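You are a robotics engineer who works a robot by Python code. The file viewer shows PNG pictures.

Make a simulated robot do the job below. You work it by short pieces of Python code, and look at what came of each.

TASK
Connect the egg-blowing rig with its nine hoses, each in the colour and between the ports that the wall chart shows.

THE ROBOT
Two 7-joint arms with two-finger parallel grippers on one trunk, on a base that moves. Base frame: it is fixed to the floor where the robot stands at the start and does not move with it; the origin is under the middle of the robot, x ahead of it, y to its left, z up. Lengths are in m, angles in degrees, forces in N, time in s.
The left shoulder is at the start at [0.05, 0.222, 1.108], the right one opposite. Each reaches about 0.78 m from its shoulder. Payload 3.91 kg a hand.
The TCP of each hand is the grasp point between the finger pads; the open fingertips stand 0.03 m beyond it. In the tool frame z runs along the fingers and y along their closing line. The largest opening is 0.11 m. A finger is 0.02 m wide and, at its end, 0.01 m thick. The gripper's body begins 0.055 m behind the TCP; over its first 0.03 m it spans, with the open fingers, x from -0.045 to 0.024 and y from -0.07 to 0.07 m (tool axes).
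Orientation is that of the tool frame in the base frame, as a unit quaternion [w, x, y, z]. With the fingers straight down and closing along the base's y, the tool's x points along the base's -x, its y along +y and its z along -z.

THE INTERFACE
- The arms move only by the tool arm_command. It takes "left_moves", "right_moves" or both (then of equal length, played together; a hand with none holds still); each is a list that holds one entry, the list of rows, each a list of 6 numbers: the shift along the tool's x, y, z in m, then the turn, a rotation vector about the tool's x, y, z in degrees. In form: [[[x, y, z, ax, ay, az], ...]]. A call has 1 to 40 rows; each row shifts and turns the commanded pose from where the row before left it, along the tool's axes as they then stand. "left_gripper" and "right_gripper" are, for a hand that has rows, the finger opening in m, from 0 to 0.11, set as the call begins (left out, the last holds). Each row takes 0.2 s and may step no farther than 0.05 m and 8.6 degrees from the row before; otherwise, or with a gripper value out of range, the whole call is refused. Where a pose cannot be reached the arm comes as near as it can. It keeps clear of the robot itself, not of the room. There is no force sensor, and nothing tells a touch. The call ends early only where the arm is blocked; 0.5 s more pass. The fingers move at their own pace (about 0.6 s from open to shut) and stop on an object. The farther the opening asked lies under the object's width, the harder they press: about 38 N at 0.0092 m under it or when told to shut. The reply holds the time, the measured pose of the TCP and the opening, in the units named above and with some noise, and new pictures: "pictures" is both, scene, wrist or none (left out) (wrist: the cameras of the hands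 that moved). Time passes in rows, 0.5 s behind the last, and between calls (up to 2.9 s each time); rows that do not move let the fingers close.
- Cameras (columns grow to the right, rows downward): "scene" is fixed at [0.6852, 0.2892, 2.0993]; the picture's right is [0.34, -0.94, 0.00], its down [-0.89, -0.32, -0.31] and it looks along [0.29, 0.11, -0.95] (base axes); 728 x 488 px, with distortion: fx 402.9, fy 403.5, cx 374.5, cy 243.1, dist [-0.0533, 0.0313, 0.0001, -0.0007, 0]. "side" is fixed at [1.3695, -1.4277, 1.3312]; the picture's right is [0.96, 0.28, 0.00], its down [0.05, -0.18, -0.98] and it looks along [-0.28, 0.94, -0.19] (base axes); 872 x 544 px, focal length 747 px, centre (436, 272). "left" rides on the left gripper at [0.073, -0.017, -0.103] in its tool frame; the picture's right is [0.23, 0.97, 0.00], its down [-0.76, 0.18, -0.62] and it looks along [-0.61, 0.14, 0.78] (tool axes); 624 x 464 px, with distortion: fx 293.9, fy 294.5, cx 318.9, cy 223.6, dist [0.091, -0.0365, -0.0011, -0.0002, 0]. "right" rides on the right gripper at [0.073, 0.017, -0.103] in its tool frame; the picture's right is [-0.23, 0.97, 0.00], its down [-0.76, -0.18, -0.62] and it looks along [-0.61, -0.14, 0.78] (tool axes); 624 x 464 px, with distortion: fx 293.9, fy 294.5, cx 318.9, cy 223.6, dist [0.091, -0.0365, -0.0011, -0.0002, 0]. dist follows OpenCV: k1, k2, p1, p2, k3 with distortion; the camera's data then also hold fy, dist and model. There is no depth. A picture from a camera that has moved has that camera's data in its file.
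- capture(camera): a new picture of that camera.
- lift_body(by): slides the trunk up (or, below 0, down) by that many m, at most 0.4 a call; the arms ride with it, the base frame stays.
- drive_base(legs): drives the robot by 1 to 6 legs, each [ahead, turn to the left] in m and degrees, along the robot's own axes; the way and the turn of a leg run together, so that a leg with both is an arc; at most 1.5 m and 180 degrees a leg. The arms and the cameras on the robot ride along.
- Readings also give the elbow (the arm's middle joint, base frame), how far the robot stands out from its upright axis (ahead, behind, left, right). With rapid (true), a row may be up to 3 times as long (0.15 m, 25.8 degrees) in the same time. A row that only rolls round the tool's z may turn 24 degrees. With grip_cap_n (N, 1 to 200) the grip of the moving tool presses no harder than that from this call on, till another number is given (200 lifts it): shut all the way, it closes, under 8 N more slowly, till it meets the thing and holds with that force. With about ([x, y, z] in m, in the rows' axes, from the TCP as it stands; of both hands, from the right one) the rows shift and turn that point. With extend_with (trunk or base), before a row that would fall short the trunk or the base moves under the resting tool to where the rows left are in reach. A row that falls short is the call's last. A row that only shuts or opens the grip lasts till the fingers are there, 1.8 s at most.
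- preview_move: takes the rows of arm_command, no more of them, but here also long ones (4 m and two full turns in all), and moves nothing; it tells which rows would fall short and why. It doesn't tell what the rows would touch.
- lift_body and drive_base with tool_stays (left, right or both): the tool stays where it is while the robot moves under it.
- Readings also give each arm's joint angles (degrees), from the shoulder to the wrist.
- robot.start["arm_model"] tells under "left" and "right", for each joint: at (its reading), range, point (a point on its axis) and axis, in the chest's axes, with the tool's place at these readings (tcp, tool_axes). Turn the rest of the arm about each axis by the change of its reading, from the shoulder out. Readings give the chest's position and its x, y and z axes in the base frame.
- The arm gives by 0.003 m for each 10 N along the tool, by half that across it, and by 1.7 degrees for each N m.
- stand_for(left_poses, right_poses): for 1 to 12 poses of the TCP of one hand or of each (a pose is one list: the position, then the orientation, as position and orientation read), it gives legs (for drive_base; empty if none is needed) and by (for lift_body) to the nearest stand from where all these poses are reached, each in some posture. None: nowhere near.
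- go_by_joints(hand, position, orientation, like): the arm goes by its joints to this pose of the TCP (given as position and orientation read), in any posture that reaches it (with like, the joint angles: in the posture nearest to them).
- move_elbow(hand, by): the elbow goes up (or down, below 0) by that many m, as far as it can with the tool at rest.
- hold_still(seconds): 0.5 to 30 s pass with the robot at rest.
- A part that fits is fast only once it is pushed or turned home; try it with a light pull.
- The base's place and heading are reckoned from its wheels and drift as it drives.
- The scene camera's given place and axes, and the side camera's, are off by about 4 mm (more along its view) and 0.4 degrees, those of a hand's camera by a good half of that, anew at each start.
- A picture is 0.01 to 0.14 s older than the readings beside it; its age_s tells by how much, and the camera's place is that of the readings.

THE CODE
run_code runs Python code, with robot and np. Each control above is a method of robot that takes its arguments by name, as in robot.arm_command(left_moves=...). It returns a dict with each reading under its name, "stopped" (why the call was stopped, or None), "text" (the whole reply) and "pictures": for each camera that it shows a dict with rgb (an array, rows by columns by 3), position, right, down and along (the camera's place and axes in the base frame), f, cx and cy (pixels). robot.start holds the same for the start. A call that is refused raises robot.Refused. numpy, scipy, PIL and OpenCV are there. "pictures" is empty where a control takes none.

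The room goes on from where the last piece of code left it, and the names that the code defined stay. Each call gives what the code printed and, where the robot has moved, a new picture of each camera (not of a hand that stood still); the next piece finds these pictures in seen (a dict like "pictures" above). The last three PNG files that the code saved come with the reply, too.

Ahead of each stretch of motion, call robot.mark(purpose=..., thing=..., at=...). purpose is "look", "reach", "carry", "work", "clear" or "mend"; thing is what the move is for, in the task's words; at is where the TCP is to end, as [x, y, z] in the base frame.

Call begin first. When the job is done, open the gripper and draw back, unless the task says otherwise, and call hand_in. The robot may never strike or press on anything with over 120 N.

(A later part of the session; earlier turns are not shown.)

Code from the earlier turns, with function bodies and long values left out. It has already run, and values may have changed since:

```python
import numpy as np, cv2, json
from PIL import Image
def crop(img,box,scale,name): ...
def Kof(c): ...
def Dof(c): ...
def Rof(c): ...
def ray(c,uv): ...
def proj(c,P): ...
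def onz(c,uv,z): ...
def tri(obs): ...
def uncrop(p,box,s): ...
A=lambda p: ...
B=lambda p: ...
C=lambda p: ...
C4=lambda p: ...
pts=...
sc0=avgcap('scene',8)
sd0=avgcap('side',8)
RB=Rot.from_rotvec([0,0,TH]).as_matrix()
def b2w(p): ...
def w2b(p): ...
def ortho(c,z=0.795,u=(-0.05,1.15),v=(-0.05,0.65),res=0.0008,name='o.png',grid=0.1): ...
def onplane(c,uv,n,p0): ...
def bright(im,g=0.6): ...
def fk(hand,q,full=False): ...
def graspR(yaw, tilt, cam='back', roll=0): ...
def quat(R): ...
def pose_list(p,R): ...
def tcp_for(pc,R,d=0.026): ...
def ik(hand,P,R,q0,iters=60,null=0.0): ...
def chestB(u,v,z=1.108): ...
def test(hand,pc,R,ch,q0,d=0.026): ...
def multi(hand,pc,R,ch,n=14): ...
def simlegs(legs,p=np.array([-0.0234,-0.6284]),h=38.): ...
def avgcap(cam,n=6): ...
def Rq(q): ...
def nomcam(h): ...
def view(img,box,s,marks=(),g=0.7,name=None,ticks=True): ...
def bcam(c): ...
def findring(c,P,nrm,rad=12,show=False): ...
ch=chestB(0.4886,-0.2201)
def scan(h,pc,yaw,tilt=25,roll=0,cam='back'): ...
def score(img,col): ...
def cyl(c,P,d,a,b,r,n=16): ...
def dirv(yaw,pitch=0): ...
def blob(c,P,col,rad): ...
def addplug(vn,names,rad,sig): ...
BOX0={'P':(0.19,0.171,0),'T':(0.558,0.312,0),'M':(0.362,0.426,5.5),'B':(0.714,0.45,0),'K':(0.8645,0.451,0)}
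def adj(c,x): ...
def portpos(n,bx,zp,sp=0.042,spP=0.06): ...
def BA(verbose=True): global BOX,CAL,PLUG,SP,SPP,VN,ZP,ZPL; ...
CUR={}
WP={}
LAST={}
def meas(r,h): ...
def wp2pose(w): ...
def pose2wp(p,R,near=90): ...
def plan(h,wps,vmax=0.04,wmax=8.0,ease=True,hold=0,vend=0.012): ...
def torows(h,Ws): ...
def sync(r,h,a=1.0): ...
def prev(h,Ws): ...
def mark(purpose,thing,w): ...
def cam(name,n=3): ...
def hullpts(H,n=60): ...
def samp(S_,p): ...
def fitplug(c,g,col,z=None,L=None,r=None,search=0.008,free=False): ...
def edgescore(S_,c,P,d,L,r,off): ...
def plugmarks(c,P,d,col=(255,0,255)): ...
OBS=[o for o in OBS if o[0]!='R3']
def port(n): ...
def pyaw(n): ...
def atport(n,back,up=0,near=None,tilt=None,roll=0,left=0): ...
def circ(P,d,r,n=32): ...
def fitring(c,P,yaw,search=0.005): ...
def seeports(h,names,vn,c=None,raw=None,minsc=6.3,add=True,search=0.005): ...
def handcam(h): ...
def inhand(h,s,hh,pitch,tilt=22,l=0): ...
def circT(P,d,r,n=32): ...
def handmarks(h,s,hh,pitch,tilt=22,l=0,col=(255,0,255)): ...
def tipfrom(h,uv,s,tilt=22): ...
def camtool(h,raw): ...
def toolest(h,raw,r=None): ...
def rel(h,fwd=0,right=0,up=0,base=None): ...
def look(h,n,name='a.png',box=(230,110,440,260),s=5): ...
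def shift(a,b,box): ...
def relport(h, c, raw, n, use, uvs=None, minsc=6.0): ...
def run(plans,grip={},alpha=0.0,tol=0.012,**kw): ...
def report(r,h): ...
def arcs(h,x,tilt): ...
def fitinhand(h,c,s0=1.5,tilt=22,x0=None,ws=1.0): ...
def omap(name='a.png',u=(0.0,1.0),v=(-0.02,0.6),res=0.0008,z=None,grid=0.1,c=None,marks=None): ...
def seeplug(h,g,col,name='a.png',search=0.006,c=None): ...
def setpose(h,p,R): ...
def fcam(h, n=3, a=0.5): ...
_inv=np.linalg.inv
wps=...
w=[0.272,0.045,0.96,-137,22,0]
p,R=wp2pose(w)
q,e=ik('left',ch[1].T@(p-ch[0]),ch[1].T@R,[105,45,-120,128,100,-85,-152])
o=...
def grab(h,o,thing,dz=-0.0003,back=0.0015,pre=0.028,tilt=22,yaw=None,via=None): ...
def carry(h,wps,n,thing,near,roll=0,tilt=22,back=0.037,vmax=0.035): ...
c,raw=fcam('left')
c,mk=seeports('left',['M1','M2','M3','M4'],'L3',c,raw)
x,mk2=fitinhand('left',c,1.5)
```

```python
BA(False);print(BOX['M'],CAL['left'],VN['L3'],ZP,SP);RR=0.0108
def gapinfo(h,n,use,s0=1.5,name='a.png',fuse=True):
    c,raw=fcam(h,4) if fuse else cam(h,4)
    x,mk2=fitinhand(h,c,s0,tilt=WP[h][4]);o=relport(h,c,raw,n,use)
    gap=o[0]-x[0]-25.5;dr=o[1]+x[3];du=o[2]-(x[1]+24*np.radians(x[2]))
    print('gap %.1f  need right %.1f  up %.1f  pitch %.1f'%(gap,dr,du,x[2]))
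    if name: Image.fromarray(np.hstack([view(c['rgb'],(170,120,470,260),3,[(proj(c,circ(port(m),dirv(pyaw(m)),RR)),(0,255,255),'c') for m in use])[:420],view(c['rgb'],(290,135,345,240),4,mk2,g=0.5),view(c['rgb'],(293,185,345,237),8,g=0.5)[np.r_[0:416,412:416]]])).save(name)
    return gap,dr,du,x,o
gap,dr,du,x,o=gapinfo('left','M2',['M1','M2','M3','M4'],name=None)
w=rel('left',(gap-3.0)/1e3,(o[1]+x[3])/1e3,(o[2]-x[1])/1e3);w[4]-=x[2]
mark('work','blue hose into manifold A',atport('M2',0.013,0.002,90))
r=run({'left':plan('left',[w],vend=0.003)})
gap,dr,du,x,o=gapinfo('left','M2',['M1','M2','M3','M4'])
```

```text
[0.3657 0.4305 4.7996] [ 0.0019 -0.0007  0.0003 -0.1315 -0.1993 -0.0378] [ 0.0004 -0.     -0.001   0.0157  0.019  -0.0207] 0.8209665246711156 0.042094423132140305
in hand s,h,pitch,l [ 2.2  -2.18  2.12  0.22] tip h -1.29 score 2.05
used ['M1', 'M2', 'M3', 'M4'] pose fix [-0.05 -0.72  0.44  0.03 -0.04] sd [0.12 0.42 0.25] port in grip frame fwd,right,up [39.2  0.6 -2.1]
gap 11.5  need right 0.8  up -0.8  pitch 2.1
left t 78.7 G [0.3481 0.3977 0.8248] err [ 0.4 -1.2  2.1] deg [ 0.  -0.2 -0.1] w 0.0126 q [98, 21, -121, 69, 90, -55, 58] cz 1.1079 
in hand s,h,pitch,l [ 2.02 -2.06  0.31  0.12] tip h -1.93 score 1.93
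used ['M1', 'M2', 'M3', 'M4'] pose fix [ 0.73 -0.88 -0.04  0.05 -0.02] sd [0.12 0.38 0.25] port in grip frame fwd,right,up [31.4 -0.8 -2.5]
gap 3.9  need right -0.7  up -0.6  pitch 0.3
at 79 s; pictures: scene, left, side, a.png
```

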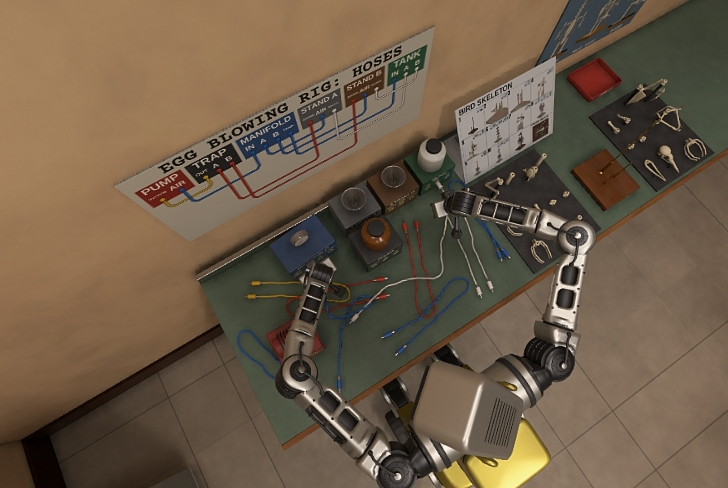

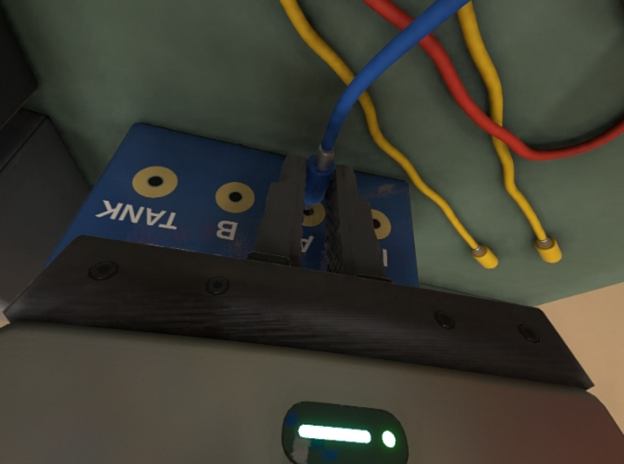

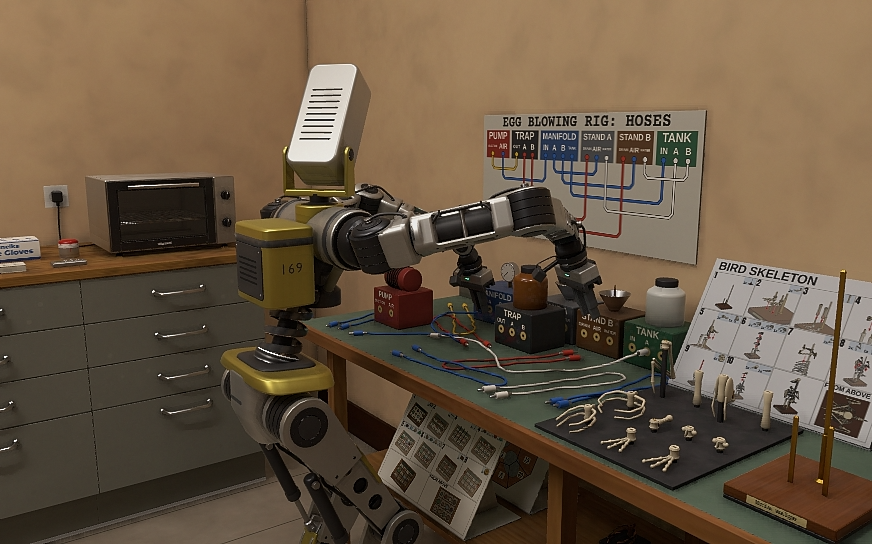

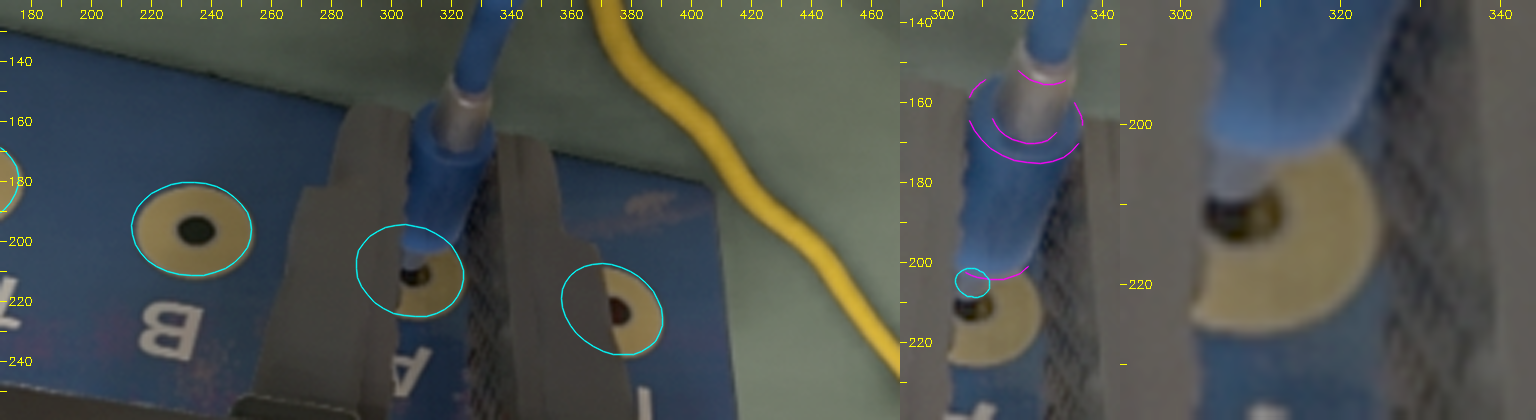

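```python
def state(h,n,use,s0=1.5):
    c,raw=cam(h,3);x,mk=fitinhand(h,c,s0,tilt=WP[h][4]);o=relport(h,c,raw,n,use);print('   shoulder gap %.1f'%(o[0]-x[0]-12));return c,x,o
b=rel('left',0,-0.0006,-0.0006);f0=o[0]
r=run({'left':[rel('left',f,base=b) for f in(0.0015,0.003,0.0055,0.008,0.011)]},tol=0.03)
c,x,o=state('left','M2',['M1','M3','M4']);ims=[view(c['rgb'],(290,135,345,235),6,g=0.5)]
if f0-o[0]>8:
    r=run({'left':[rel('left',f,base=b) for f in(0.014,0.017,0.02,0.022)]},tol=0.03)
    c,x,o=state('left','M2',['M1','M3','M4']);ims.append(view(c['rgb'],(290,135,345,235),6,g=0.5))
Image.fromarray(np.hstack(ims)).save('a.png')
sd1=avgcap('side',4);sc1=avgcap('scene',4);print('manifold scene',shift(sc0['rgb'],sc1['rgb'],(272,215,330,250)))
```

```text
left t 80.2 G [0.3464 0.4073 0.8251] err [ 0.4 -2.   2.1] deg [ 0.  -0.1  0.1] w 0.0126 q [96, 20, -120, 65, 91, -55, 55] cz 1.1074 
in hand s,h,pitch,l [ 1.66 -1.87  0.74  0.14] tip h -1.56 score 2.08
used ['M1', 'M3', 'M4'] pose fix [ 0.88 -0.67 -1.08 -0.01  0.2 ] sd [0.11 0.23 0.17] port in grip frame fwd,right,up [22.   0.2 -3.9]
   shoulder gap 8.3
left t 81.1 G [0.3461 0.4135 0.8259] err [ 1.1 -6.5  3. ] deg [-0.7  0.   0.2] w 0.0126 q [96, 18, -121, 62, 94, -55, 52] cz 1.1065 
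in hand s,h,pitch,l [1.57 0.86 8.63 0.12] tip h 4.47 score 2.05
used ['M1', 'M3', 'M4'] pose fix [ 0.34  0.33 -0.57  0.03 -0.02] sd [0.1  0.21 0.17] port in grip frame fwd,right,up [16.2 -0.1 -3.8]
   shoulder gap 2.6
manifold scene (array([ 0.03, -0.01]), 0.95)
at 81 s; pictures: scene, left, side, a.png
```

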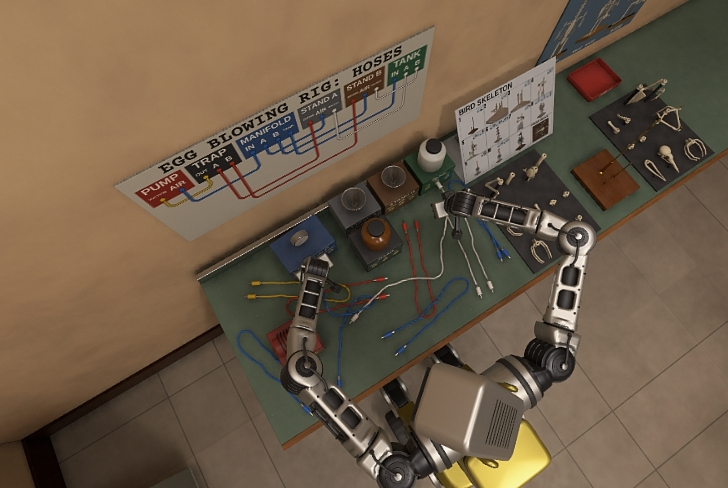

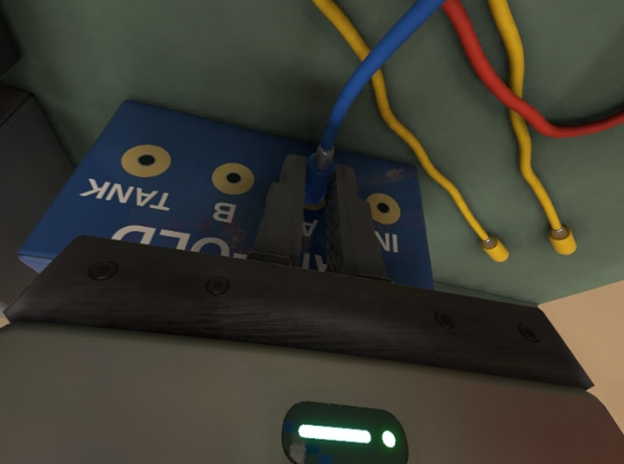

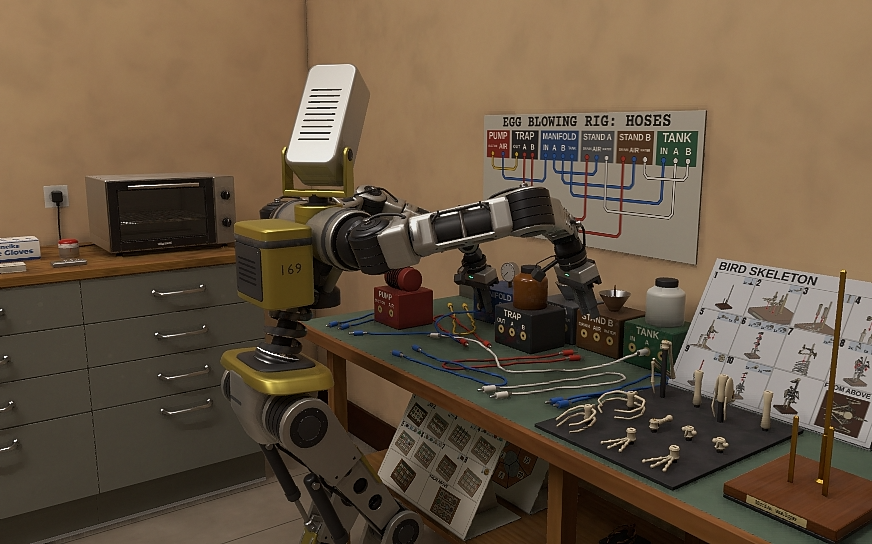

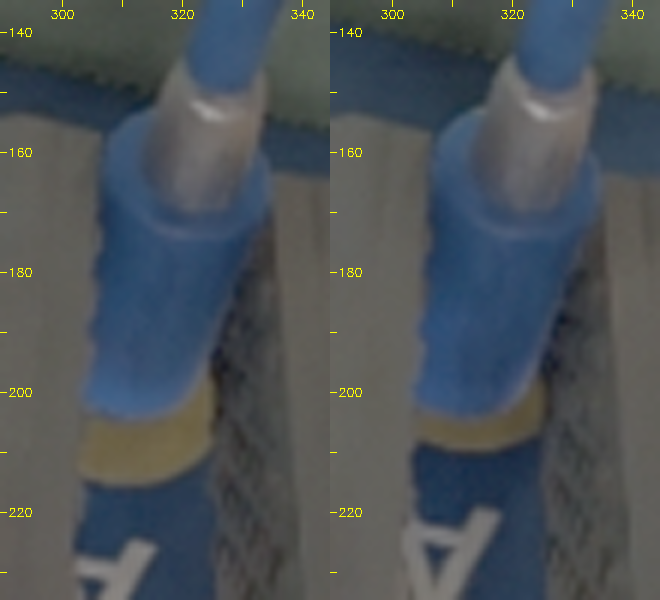

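```python
r=run({'left':[rel('left',0.025,base=b)]},tol=0.03)
c,raw=cam('left',3);o1=relport('left',c,raw,'M2',['M1','M3','M4']);ims=[view(c['rgb'],(290,135,345,235),6,g=0.5)]
tr=(f0-o1[0])/1e3
mark('work','light pull on blue hose at manifold A',rel('left',tr-0.002,base=b))
r=run({'left':[rel('left',f,base=b) for f in(tr+0.004,tr,tr-0.0015)]},tol=0.03)
c,raw=cam('left',3);o2=relport('left',c,raw,'M2',['M1','M3','M4']);ims.append(view(c['rgb'],(290,135,345,235),6,g=0.5))
Image.fromarray(np.hstack(ims)).save('a.png')
sc1=avgcap('scene',4);print('manifold scene',shift(sc0['rgb'],sc1['rgb'],(272,215,330,250)))
```

```text
left t 81.6 G [0.3463 0.4137 0.8255] err [ 1.5 -9.   2.7] deg [-1.3 -0.   0.1] w 0.0127 q [96, 17, -120, 60, 95, -56, 50] cz 1.1065 
used ['M1', 'M3', 'M4'] pose fix [0.08 0.54 0.02 0.05 0.1 ] sd [0.1  0.21 0.17] port in grip frame fwd,right,up [15.9 -0.2 -3.3]
left t 82.3 G [0.3462 0.4134 0.8246] err [0.4 1.  1.6] deg [ 0.1 -0.2  0.1] w 0.0126 q [97, 19, -121, 64, 93, -54, 53] cz 1.1072 
used ['M1', 'M3', 'M4'] pose fix [ 1.09 -1.57 -0.54  0.02  0.07] sd [0.1  0.21 0.17] port in grip frame fwd,right,up [15.9 -0.2 -3.1]
manifold scene (array([ 0.02, -0.01]), 0.952)
at 82 s; pictures: scene, side, a.png
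```

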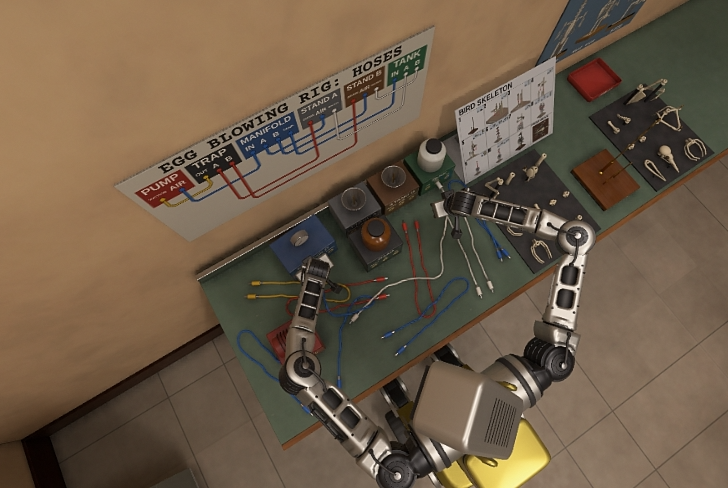

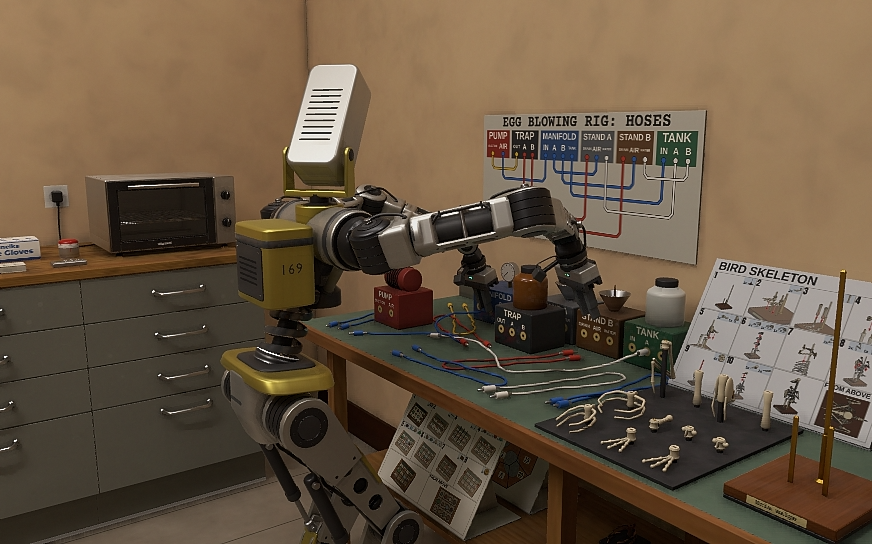

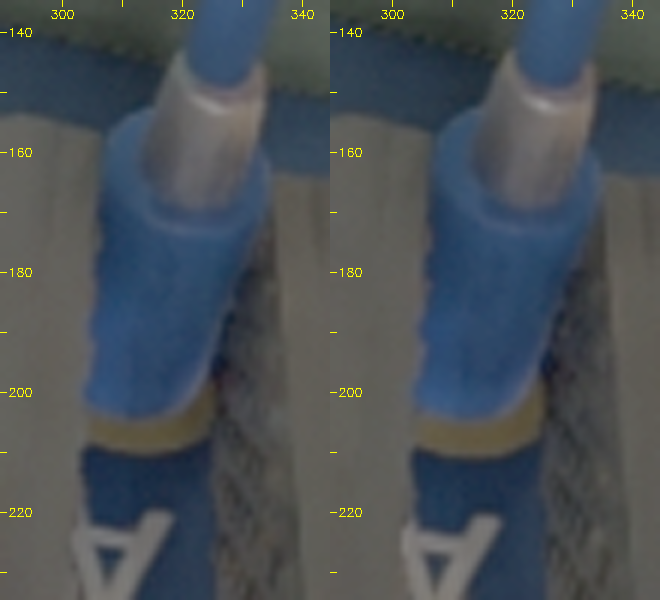

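```python
cs=adj(bcam(sd0),CAL['side']);cc=adj(bcam(sc0),CAL['scene'])
print('cap',tri([(cc,C((812,688))),(cs,B((426,158)))]))
TC=np.array([0.567,0.371,0.9]);n_=np.array(cs['along'])*[1,1,0]
for nm,p in{'body L':(319,330),'body R':(527,330),'bottom':(423,398),'shoulder':(423,238),'cap L':(367,178),'cap R':(486,178),'neck':(426,197),'captop':(426,158)}.items():
    print(nm,onplane(cs,B(p),n_,TC).round(4))
for k in['trap_top_fl','trap_top_fr','trap_bot_fl','sA_top_fr','sB_top_fl']: print(k,tri([(cc,pts[k][0]),(cs,pts[k][1])])[0])
for nm,p in{'trap bl':(620,738),'trap br':(868,592),'sA fl':(597,693),'sA fr':(848,545),'sA bl':(478,495)}.items(): print(nm,onz(cc,C(p),0.8785))
omap(u=(0.2,0.95),v=(-0.02,0.5),res=0.0006,marks=list(PLUG.values()));
```

```text
cap (array([0.5679, 0.3717, 0.9834]), [np.float64(0.0017529562891790559), np.float64(0.0017529562891793588)])
body L [0.5427 0.3378 0.9096]
body R [0.595  0.4093 0.9094]
bottom [0.5693 0.3741 0.8798]
shoulder [0.5684 0.3728 0.9494]
cap L [0.554  0.3533 0.9754]
cap R [0.5837 0.3939 0.9753]
neck [0.5689 0.3736 0.9671]
captop [0.5687 0.3733 0.9839]
trap_top_fl [0.5004 0.3166 0.8807]
trap_top_fr [0.6337 0.3139 0.8755]
trap_bot_fl [0.5    0.3164 0.7787]
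sA_top_fr [0.6398 0.4526 0.8787]
sB_top_fl [0.6546 0.4538 0.878 ]
trap bl [0.5002 0.4303 0.8785]
trap br [0.6364 0.4295 0.8785]
sA fl [0.5028 0.455  0.8785]
sA fr [0.6415 0.4547 0.8785]
sA bl [0.5073 0.5715 0.8785]
at 82 s; pictures: a.png
```

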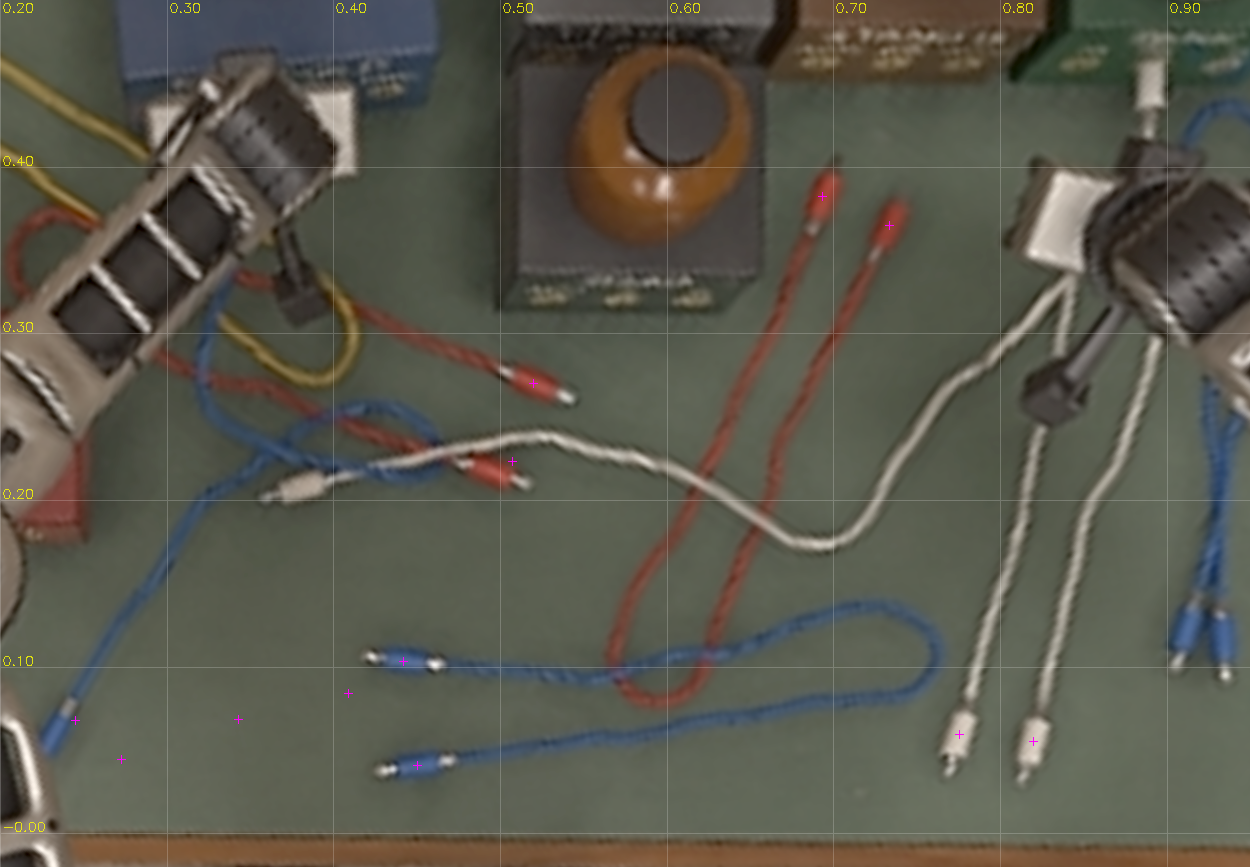

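```python
def letgo(h,thing,opening=0.028,back=0.012,up=0.035):
    w0=WP[h].copy();e=rel(h,-back,up=up,base=w0);mark('clear',thing,e)
    run({h:[rel(h,0.001)]},{h:opening})
    return [rel(h,-0.3*back,up=0.45*up,base=w0),e]
TRAP0=np.array([0.5673,0.3715]);TY=89.2
def trapwp(c,lift=0,yaw=TY,back=0):
    R=graspR(yaw,60);p=np.array([c[0],c[1],0.925+lift])+R[:,2]*(0.0185-back);return [*p,yaw,60,0]
ws=letgo('left','blue hose at manifold A')
Ws=plan('left',ws+[[0.39,0.31,0.92,92,38,0],[0.51,0.265,0.965,TY,56,0],trapwp(TRAP0,back=0.105)],vend=0.008)
assert prev('left',Ws+[np.array(trapwp(TRAP0))])
run({'left':Ws[:4]})
mark('reach','trap, which blocks the ports of stand A',trapwp(TRAP0))
r=run({'left':Ws[4:]},{'left':0.11})
c,raw=fcam('left')
def hring(cx,z,r): t=np.linspace(0,2*np.pi,40);return np.stack([cx[0]+r*np.cos(t),cx[1]+r*np.sin(t),0*t+z],1)
c,mk=seeports('left',['T1','T2','T3'],'L4',c,raw)
view(c['rgb'],(100,0,540,280),3,mk+[(proj(c,hring(TRAP0,z,0.0443)),(255,0,255),'c') for z in(0.879,0.949)],name='a.png');
```

```text
left t 82.8 G [0.3453 0.4126 0.8241] err [-0.4 -0.8  1.1] deg [ 0.1 -0.2  0.1] w 0.0283 q [97, 19, -121, 63, 93, -54, 53] cz 1.1072 
preview 14 every row is in reach
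left t 84.2 G [0.3576 0.3643 0.888 ] err [ 0.2 -0.1 -0. ] deg [ 0.1  0.1 -0.1] w 0.0283 q [109, 26, -123, 88, 84, -56, 70] cz 1.1082 
left t 86.4 G [0.5668 0.2957 0.9684] err [ 0.8 -0.9  0.2] deg [-0.1  0.3  0.4] w 0.11 q [114, -4, -117, 100, 49, -78, 119] cz 1.1077 
   T1 d mm [-0.2  0.  -9.2] score 4.8 SKIP
   T2 d mm [-4.9  0.1 -5.5] score 6.7 
   T3 d mm [  7.8  -0.1 -10.6] score 4.3 SKIP
at 86 s; pictures: scene, left, side, a.png
```

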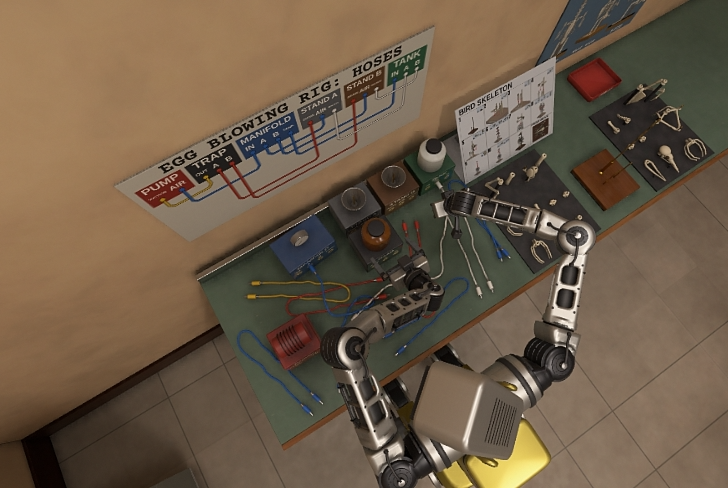

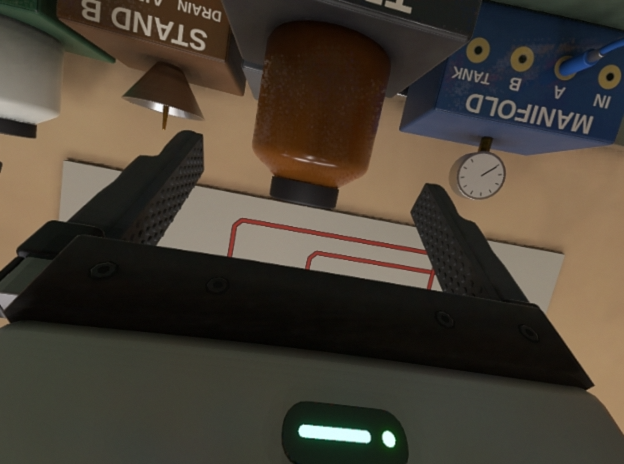

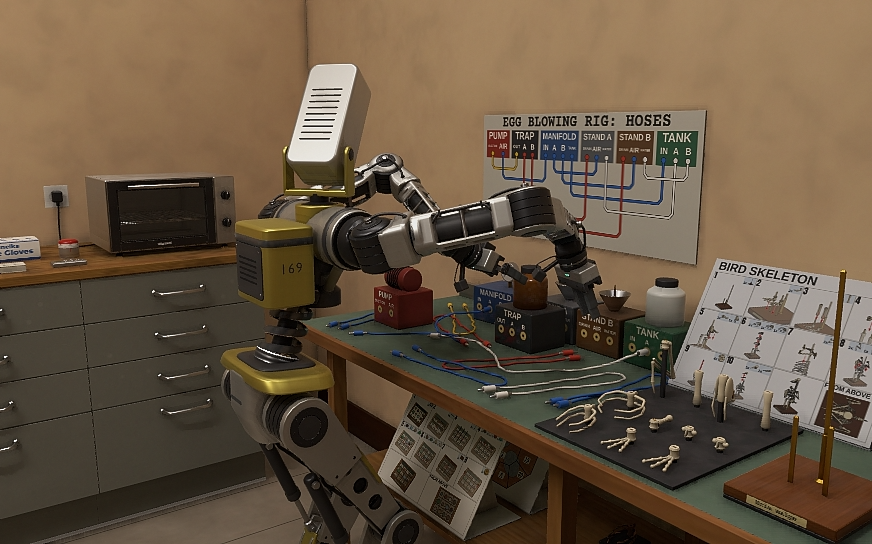

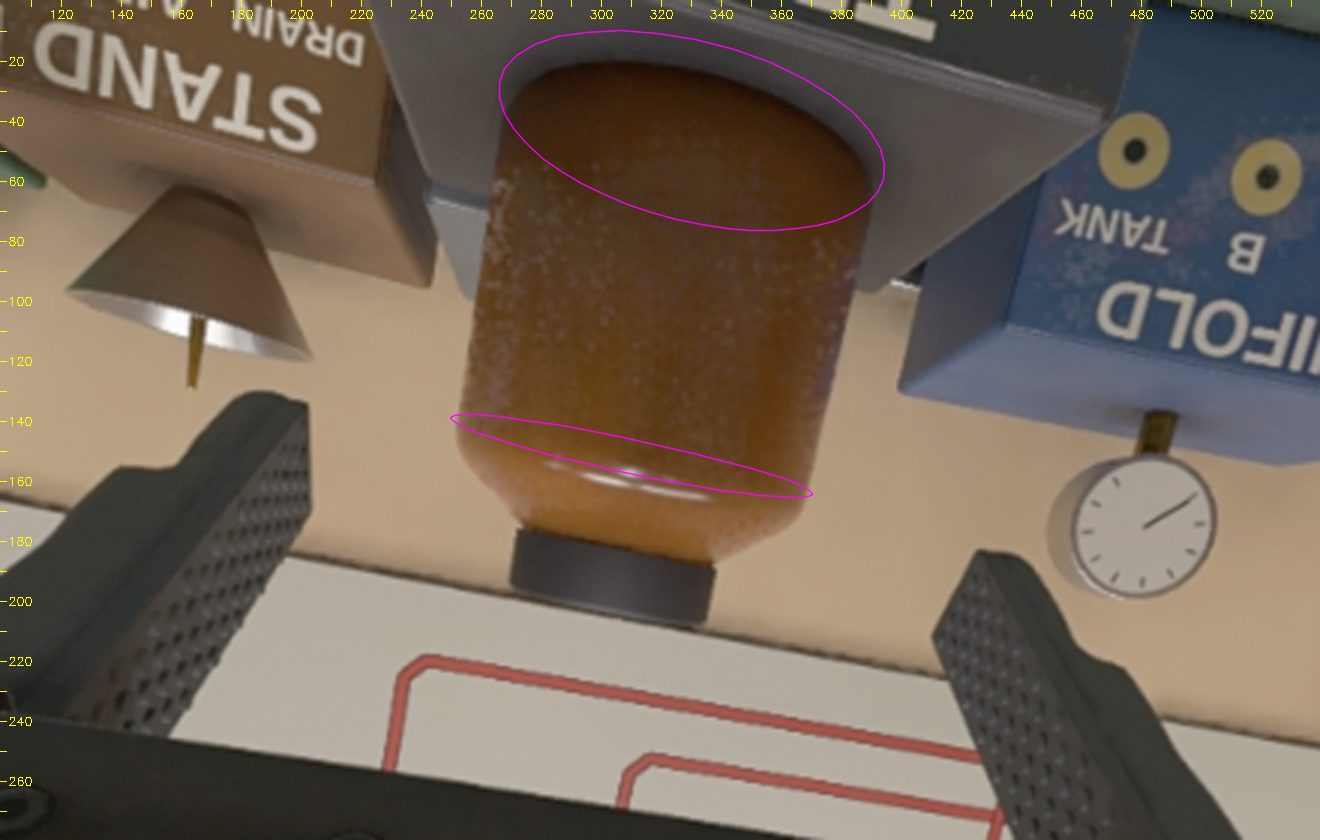

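```python
OBS[:]=[o for o in OBS if o[0]!='L4'];seeports('left',['M3','M4'],'L4',c,raw);BA(False)
run({'left':plan('left',[trapwp(TRAP0)],vend=0.008)})
r=run({'left':[WP['left']]},{'left':0.0})
cA,_=cam('left')
mark('carry','trap out of the way of stand A',trapwp((0.15,0.47),0.03))
r=run({'left':[trapwp(TRAP0+[0,-0.001*k],0.005*k) for k in(1,2,3)]},tol=0.03)
cB,_=cam('left');sd1=avgcap('side',4)
print('trap side',shift(sd0['rgb'],sd1['rgb'],(497,308,530,345)))
Image.fromarray(np.hstack([view(sd0['rgb'],(485,255,585,365),5),view(sd1['rgb'],(485,255,585,365),5)])).save('a.png')
```

```text
M3 d mm [1.6 0.1 2.6] score 11.9 
   M4 d mm [1.2 0.1 2.6] score 12.0 
left t 88.0 G [0.5687 0.388  0.9174] err [1.2 0.5 1.6] deg [0.2 0.2 0.1] w 0.11 q [103, -7, -124, 78, 44, -64, 112] cz 1.109 
left t 88.9 G [0.5675 0.3876 0.9166] err [-0.1  0.1  0.8] deg [ 0.1  0.2 -0.2] w 0.0863 q [103, -7, -124, 78, 44, -64, 112] cz 1.109 
left t 90.0 G [0.5696 0.3852 0.9219] err [ 2.   0.9 -8.4] deg [-1.   0.2 -0.3] w 0.0863 q [105, -7, -124, 79, 46, -63, 111] cz 1.1072 
trap side (array([ 0.22, -1.35]), 0.908)
at 90 s; pictures: scene, left, side, a.png
```

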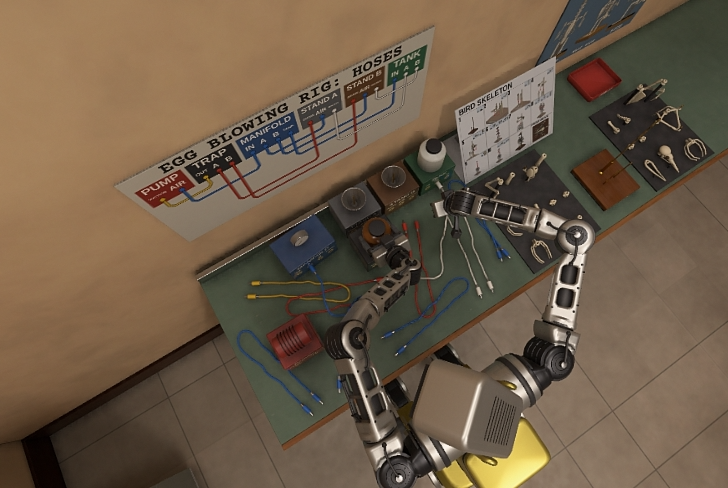

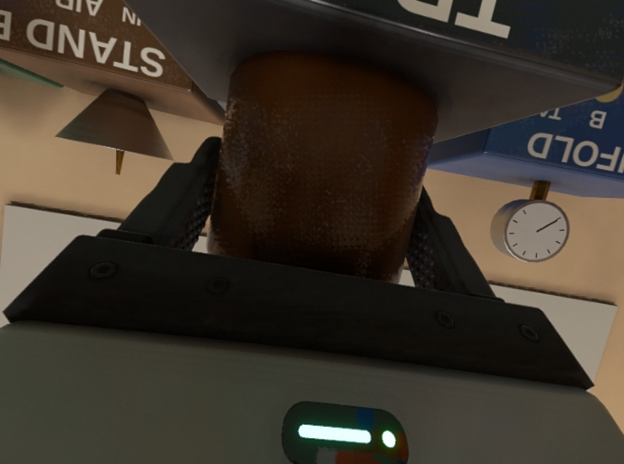

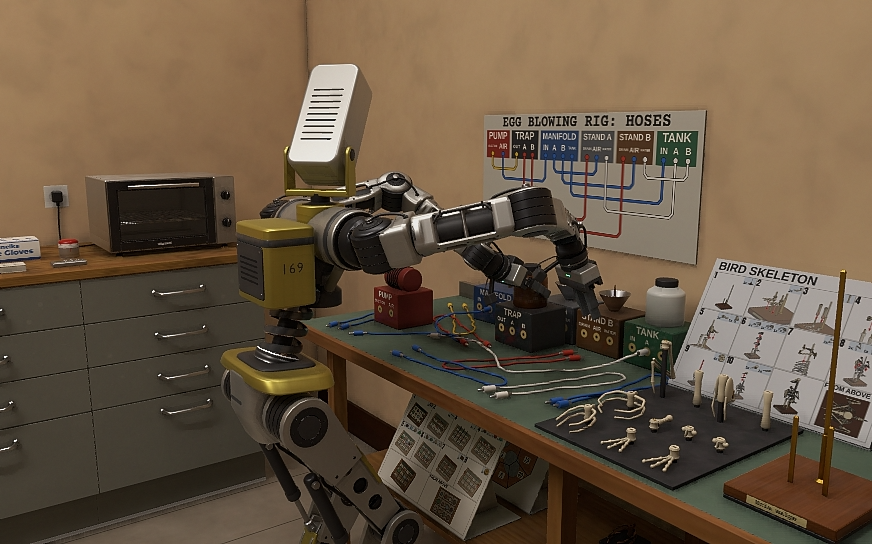

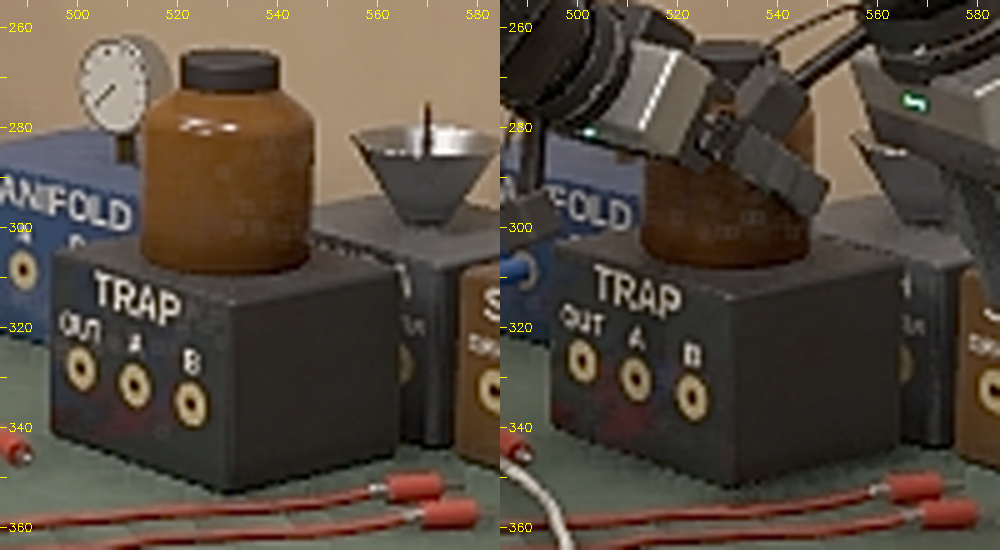

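```python
for box in[(350,0,520,50),(240,40,420,110)]:
    try: print(shift(cA['rgb'],cB['rgb'],box))
    except Exception as e: print(e)
r=robot.hold_still(seconds=2.0);LAST['r']=r;report(r,'left')
cC,_=cam('left')
for box in[(350,0,520,50),(240,40,420,110)]: print(shift(cB['rgb'],cC['rgb'],box))
Image.fromarray(np.vstack([view(x['rgb'],(200,0,624,140),3) for x in(cA,cB,cC)])).save('a.png')
```

```text
(array([-0.99, -6.03]), 0.994)
(array([ 0.37, -2.85]), 0.964)
left t 92.0 G [0.5686 0.3848 0.9246] err [ 1.   0.4 -5.9] deg [-0.6  0.  -0.1] w 0.0863 q [105, -7, -123, 80, 46, -64, 111] cz 1.1074 
(array([0.07, 0.2 ]), 0.999)
(array([-0.11,  0.02]), 0.989)
at 92 s; pictures: scene, left, side, a.png
```

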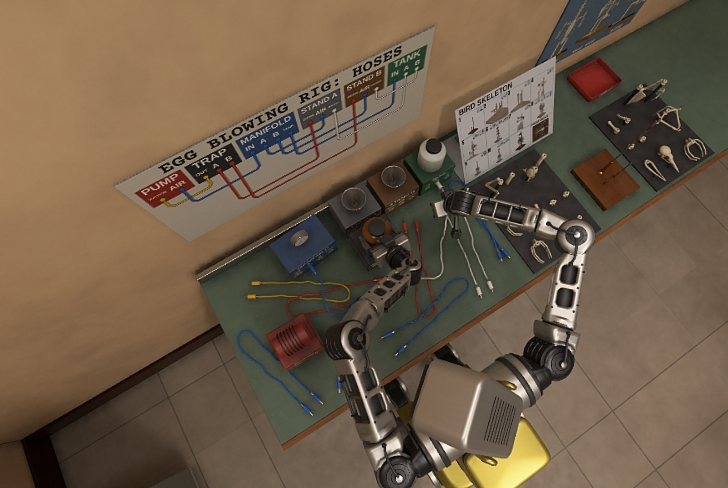

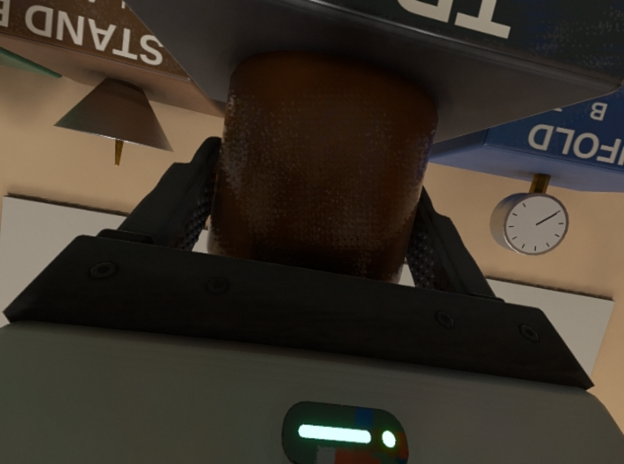

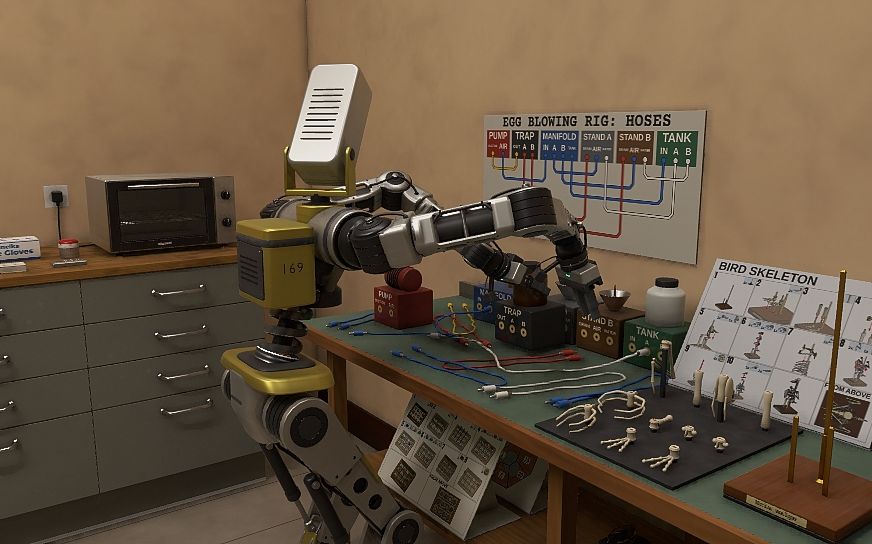

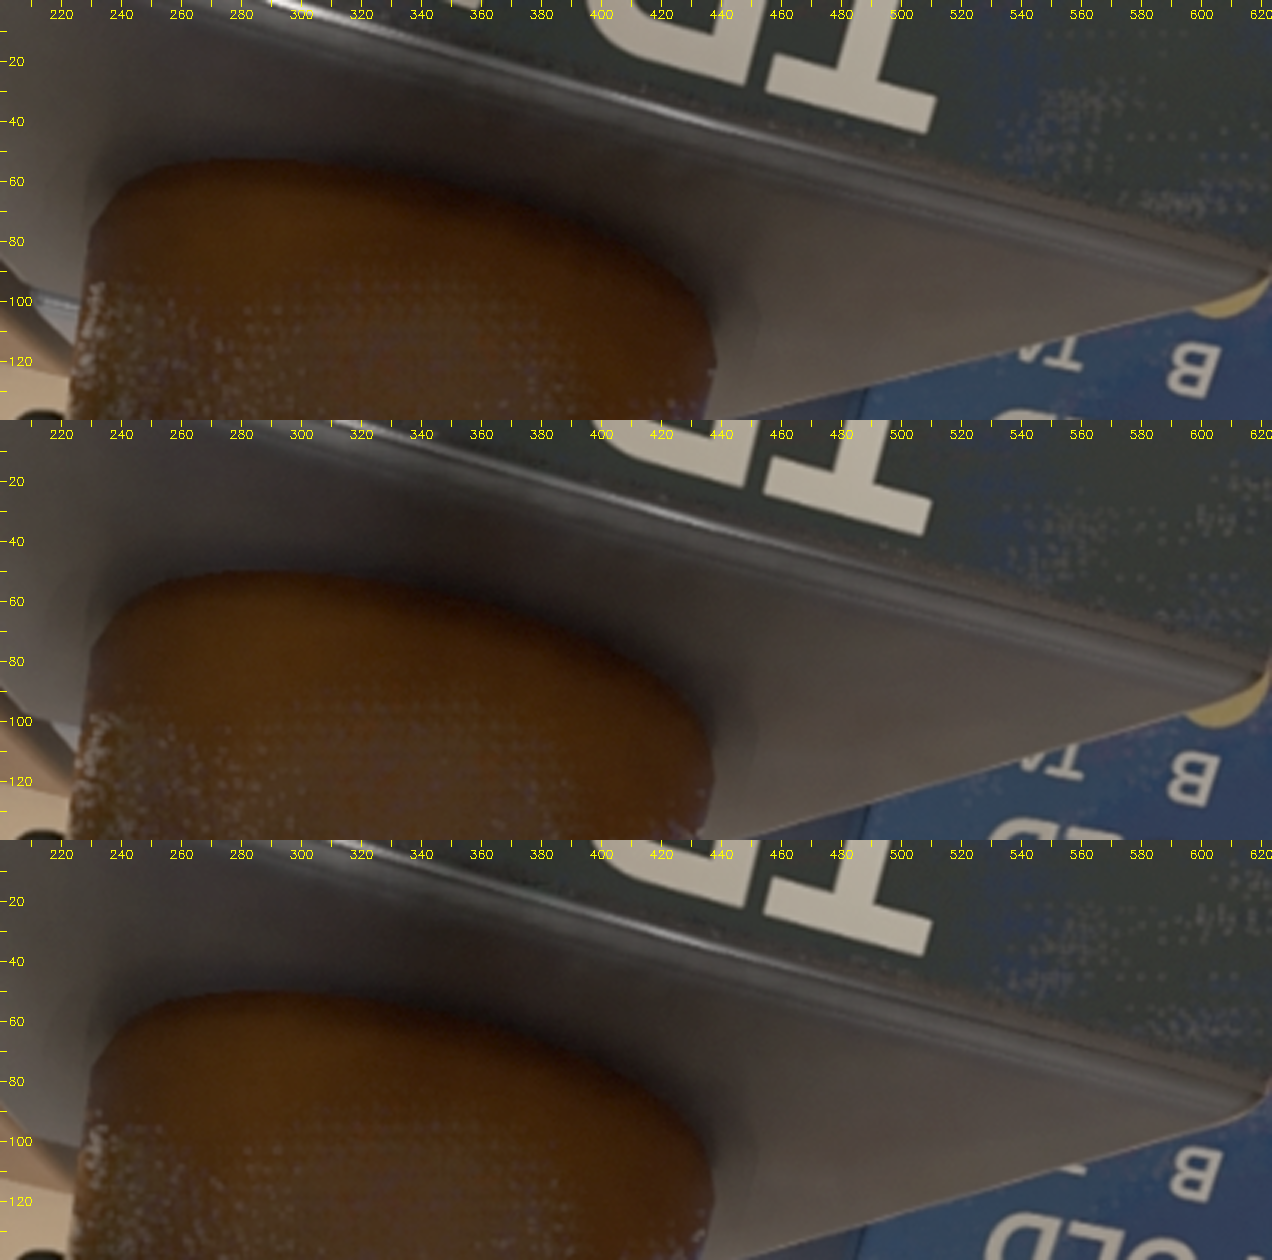

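```python
ZT=ZPL-0.007
a=omap(name=None,u=(-0.06,0.34),v=(0.28,0.64),res=0.0005,z=ZT,grid=0.02,c=adj(bcam(sc0),CAL['scene']))
omap(name='a.png',u=(-0.06,0.34),v=(0.28,0.64),res=0.0004,z=ZT,grid=0.04,c=a,marks=[PLUG['Ya'],PLUG['Yb']]);
cs=adj(bcam(sd0),CAL['side'])
print('backsplash foot',onz(cs,A((1016,333)),ZT),'top',onplane(cs,A((1016,247)),[1,0,0],[0.0,0,0]))
print('gauge',tri([(a,C((277,755))),(cs,B((300,188)))]),'motor end',onplane(cs,A((735,165)),[1,0,0],[0.235,0,0]))
```

```text
backsplash foot [0.0166 0.5745 0.7816] top [0.     0.5872 0.826 ]
gauge (array([0.3612, 0.4893, 0.9263]), [np.float64(0.0005076024667390648), np.float64(0.0005076024667388142)]) motor end [0.235  0.2375 0.9464]
at 92 s; pictures: a.png
```

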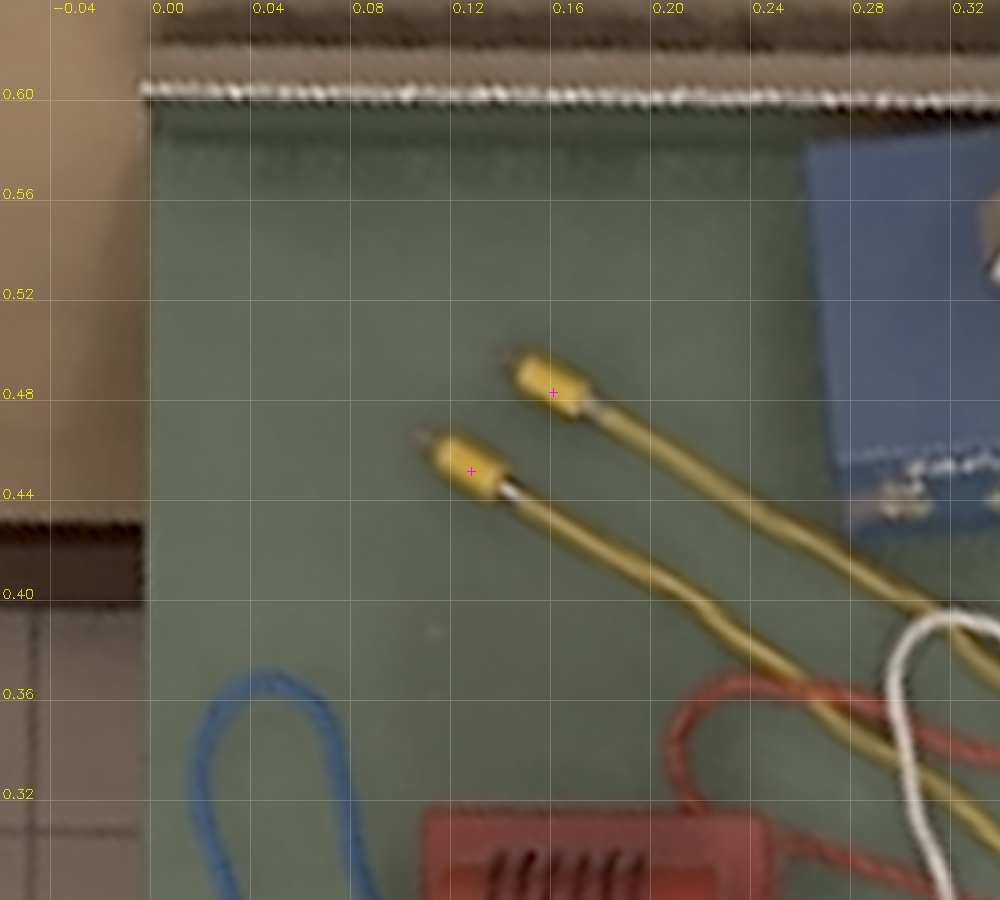

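```python
REST=np.array([0.036,0.513])
wps=[trapwp((0.567,0.366),0.07),trapwp((0.53,0.368),0.125),trapwp((0.35,0.372),0.132),trapwp((0.2,0.385),0.13),trapwp((0.08,0.47),0.10),trapwp(REST+[0,-0.004],0.035)]
Ws=plan('left',wps,vmax=0.028,vend=0.007)
assert prev('left',Ws+[np.array(trapwp(REST))])
mark('carry','trap out of the way of stand A',trapwp(REST))
r=run({'left':Ws},tol=0.03)
cD,_=cam('left');print(shift(cB['rgb'],cD['rgb'],(350,0,520,50)))
omap(u=(-0.08,0.95),v=(0.0,0.66),res=0.0008);
```

```text
preview 29 every row is in reach
left t 97.9 G [0.0355 0.5235 0.9391] err [ -0.8  -1.3 -11.2] deg [-1.1  0.2 -0.2] w 0.0863 q [90, 47, -104, 45, 108, -21, -9] cz 1.1099 
(array([0.82, 0.78]), 0.949)
at 98 s; pictures: scene, left, side, a.png
```

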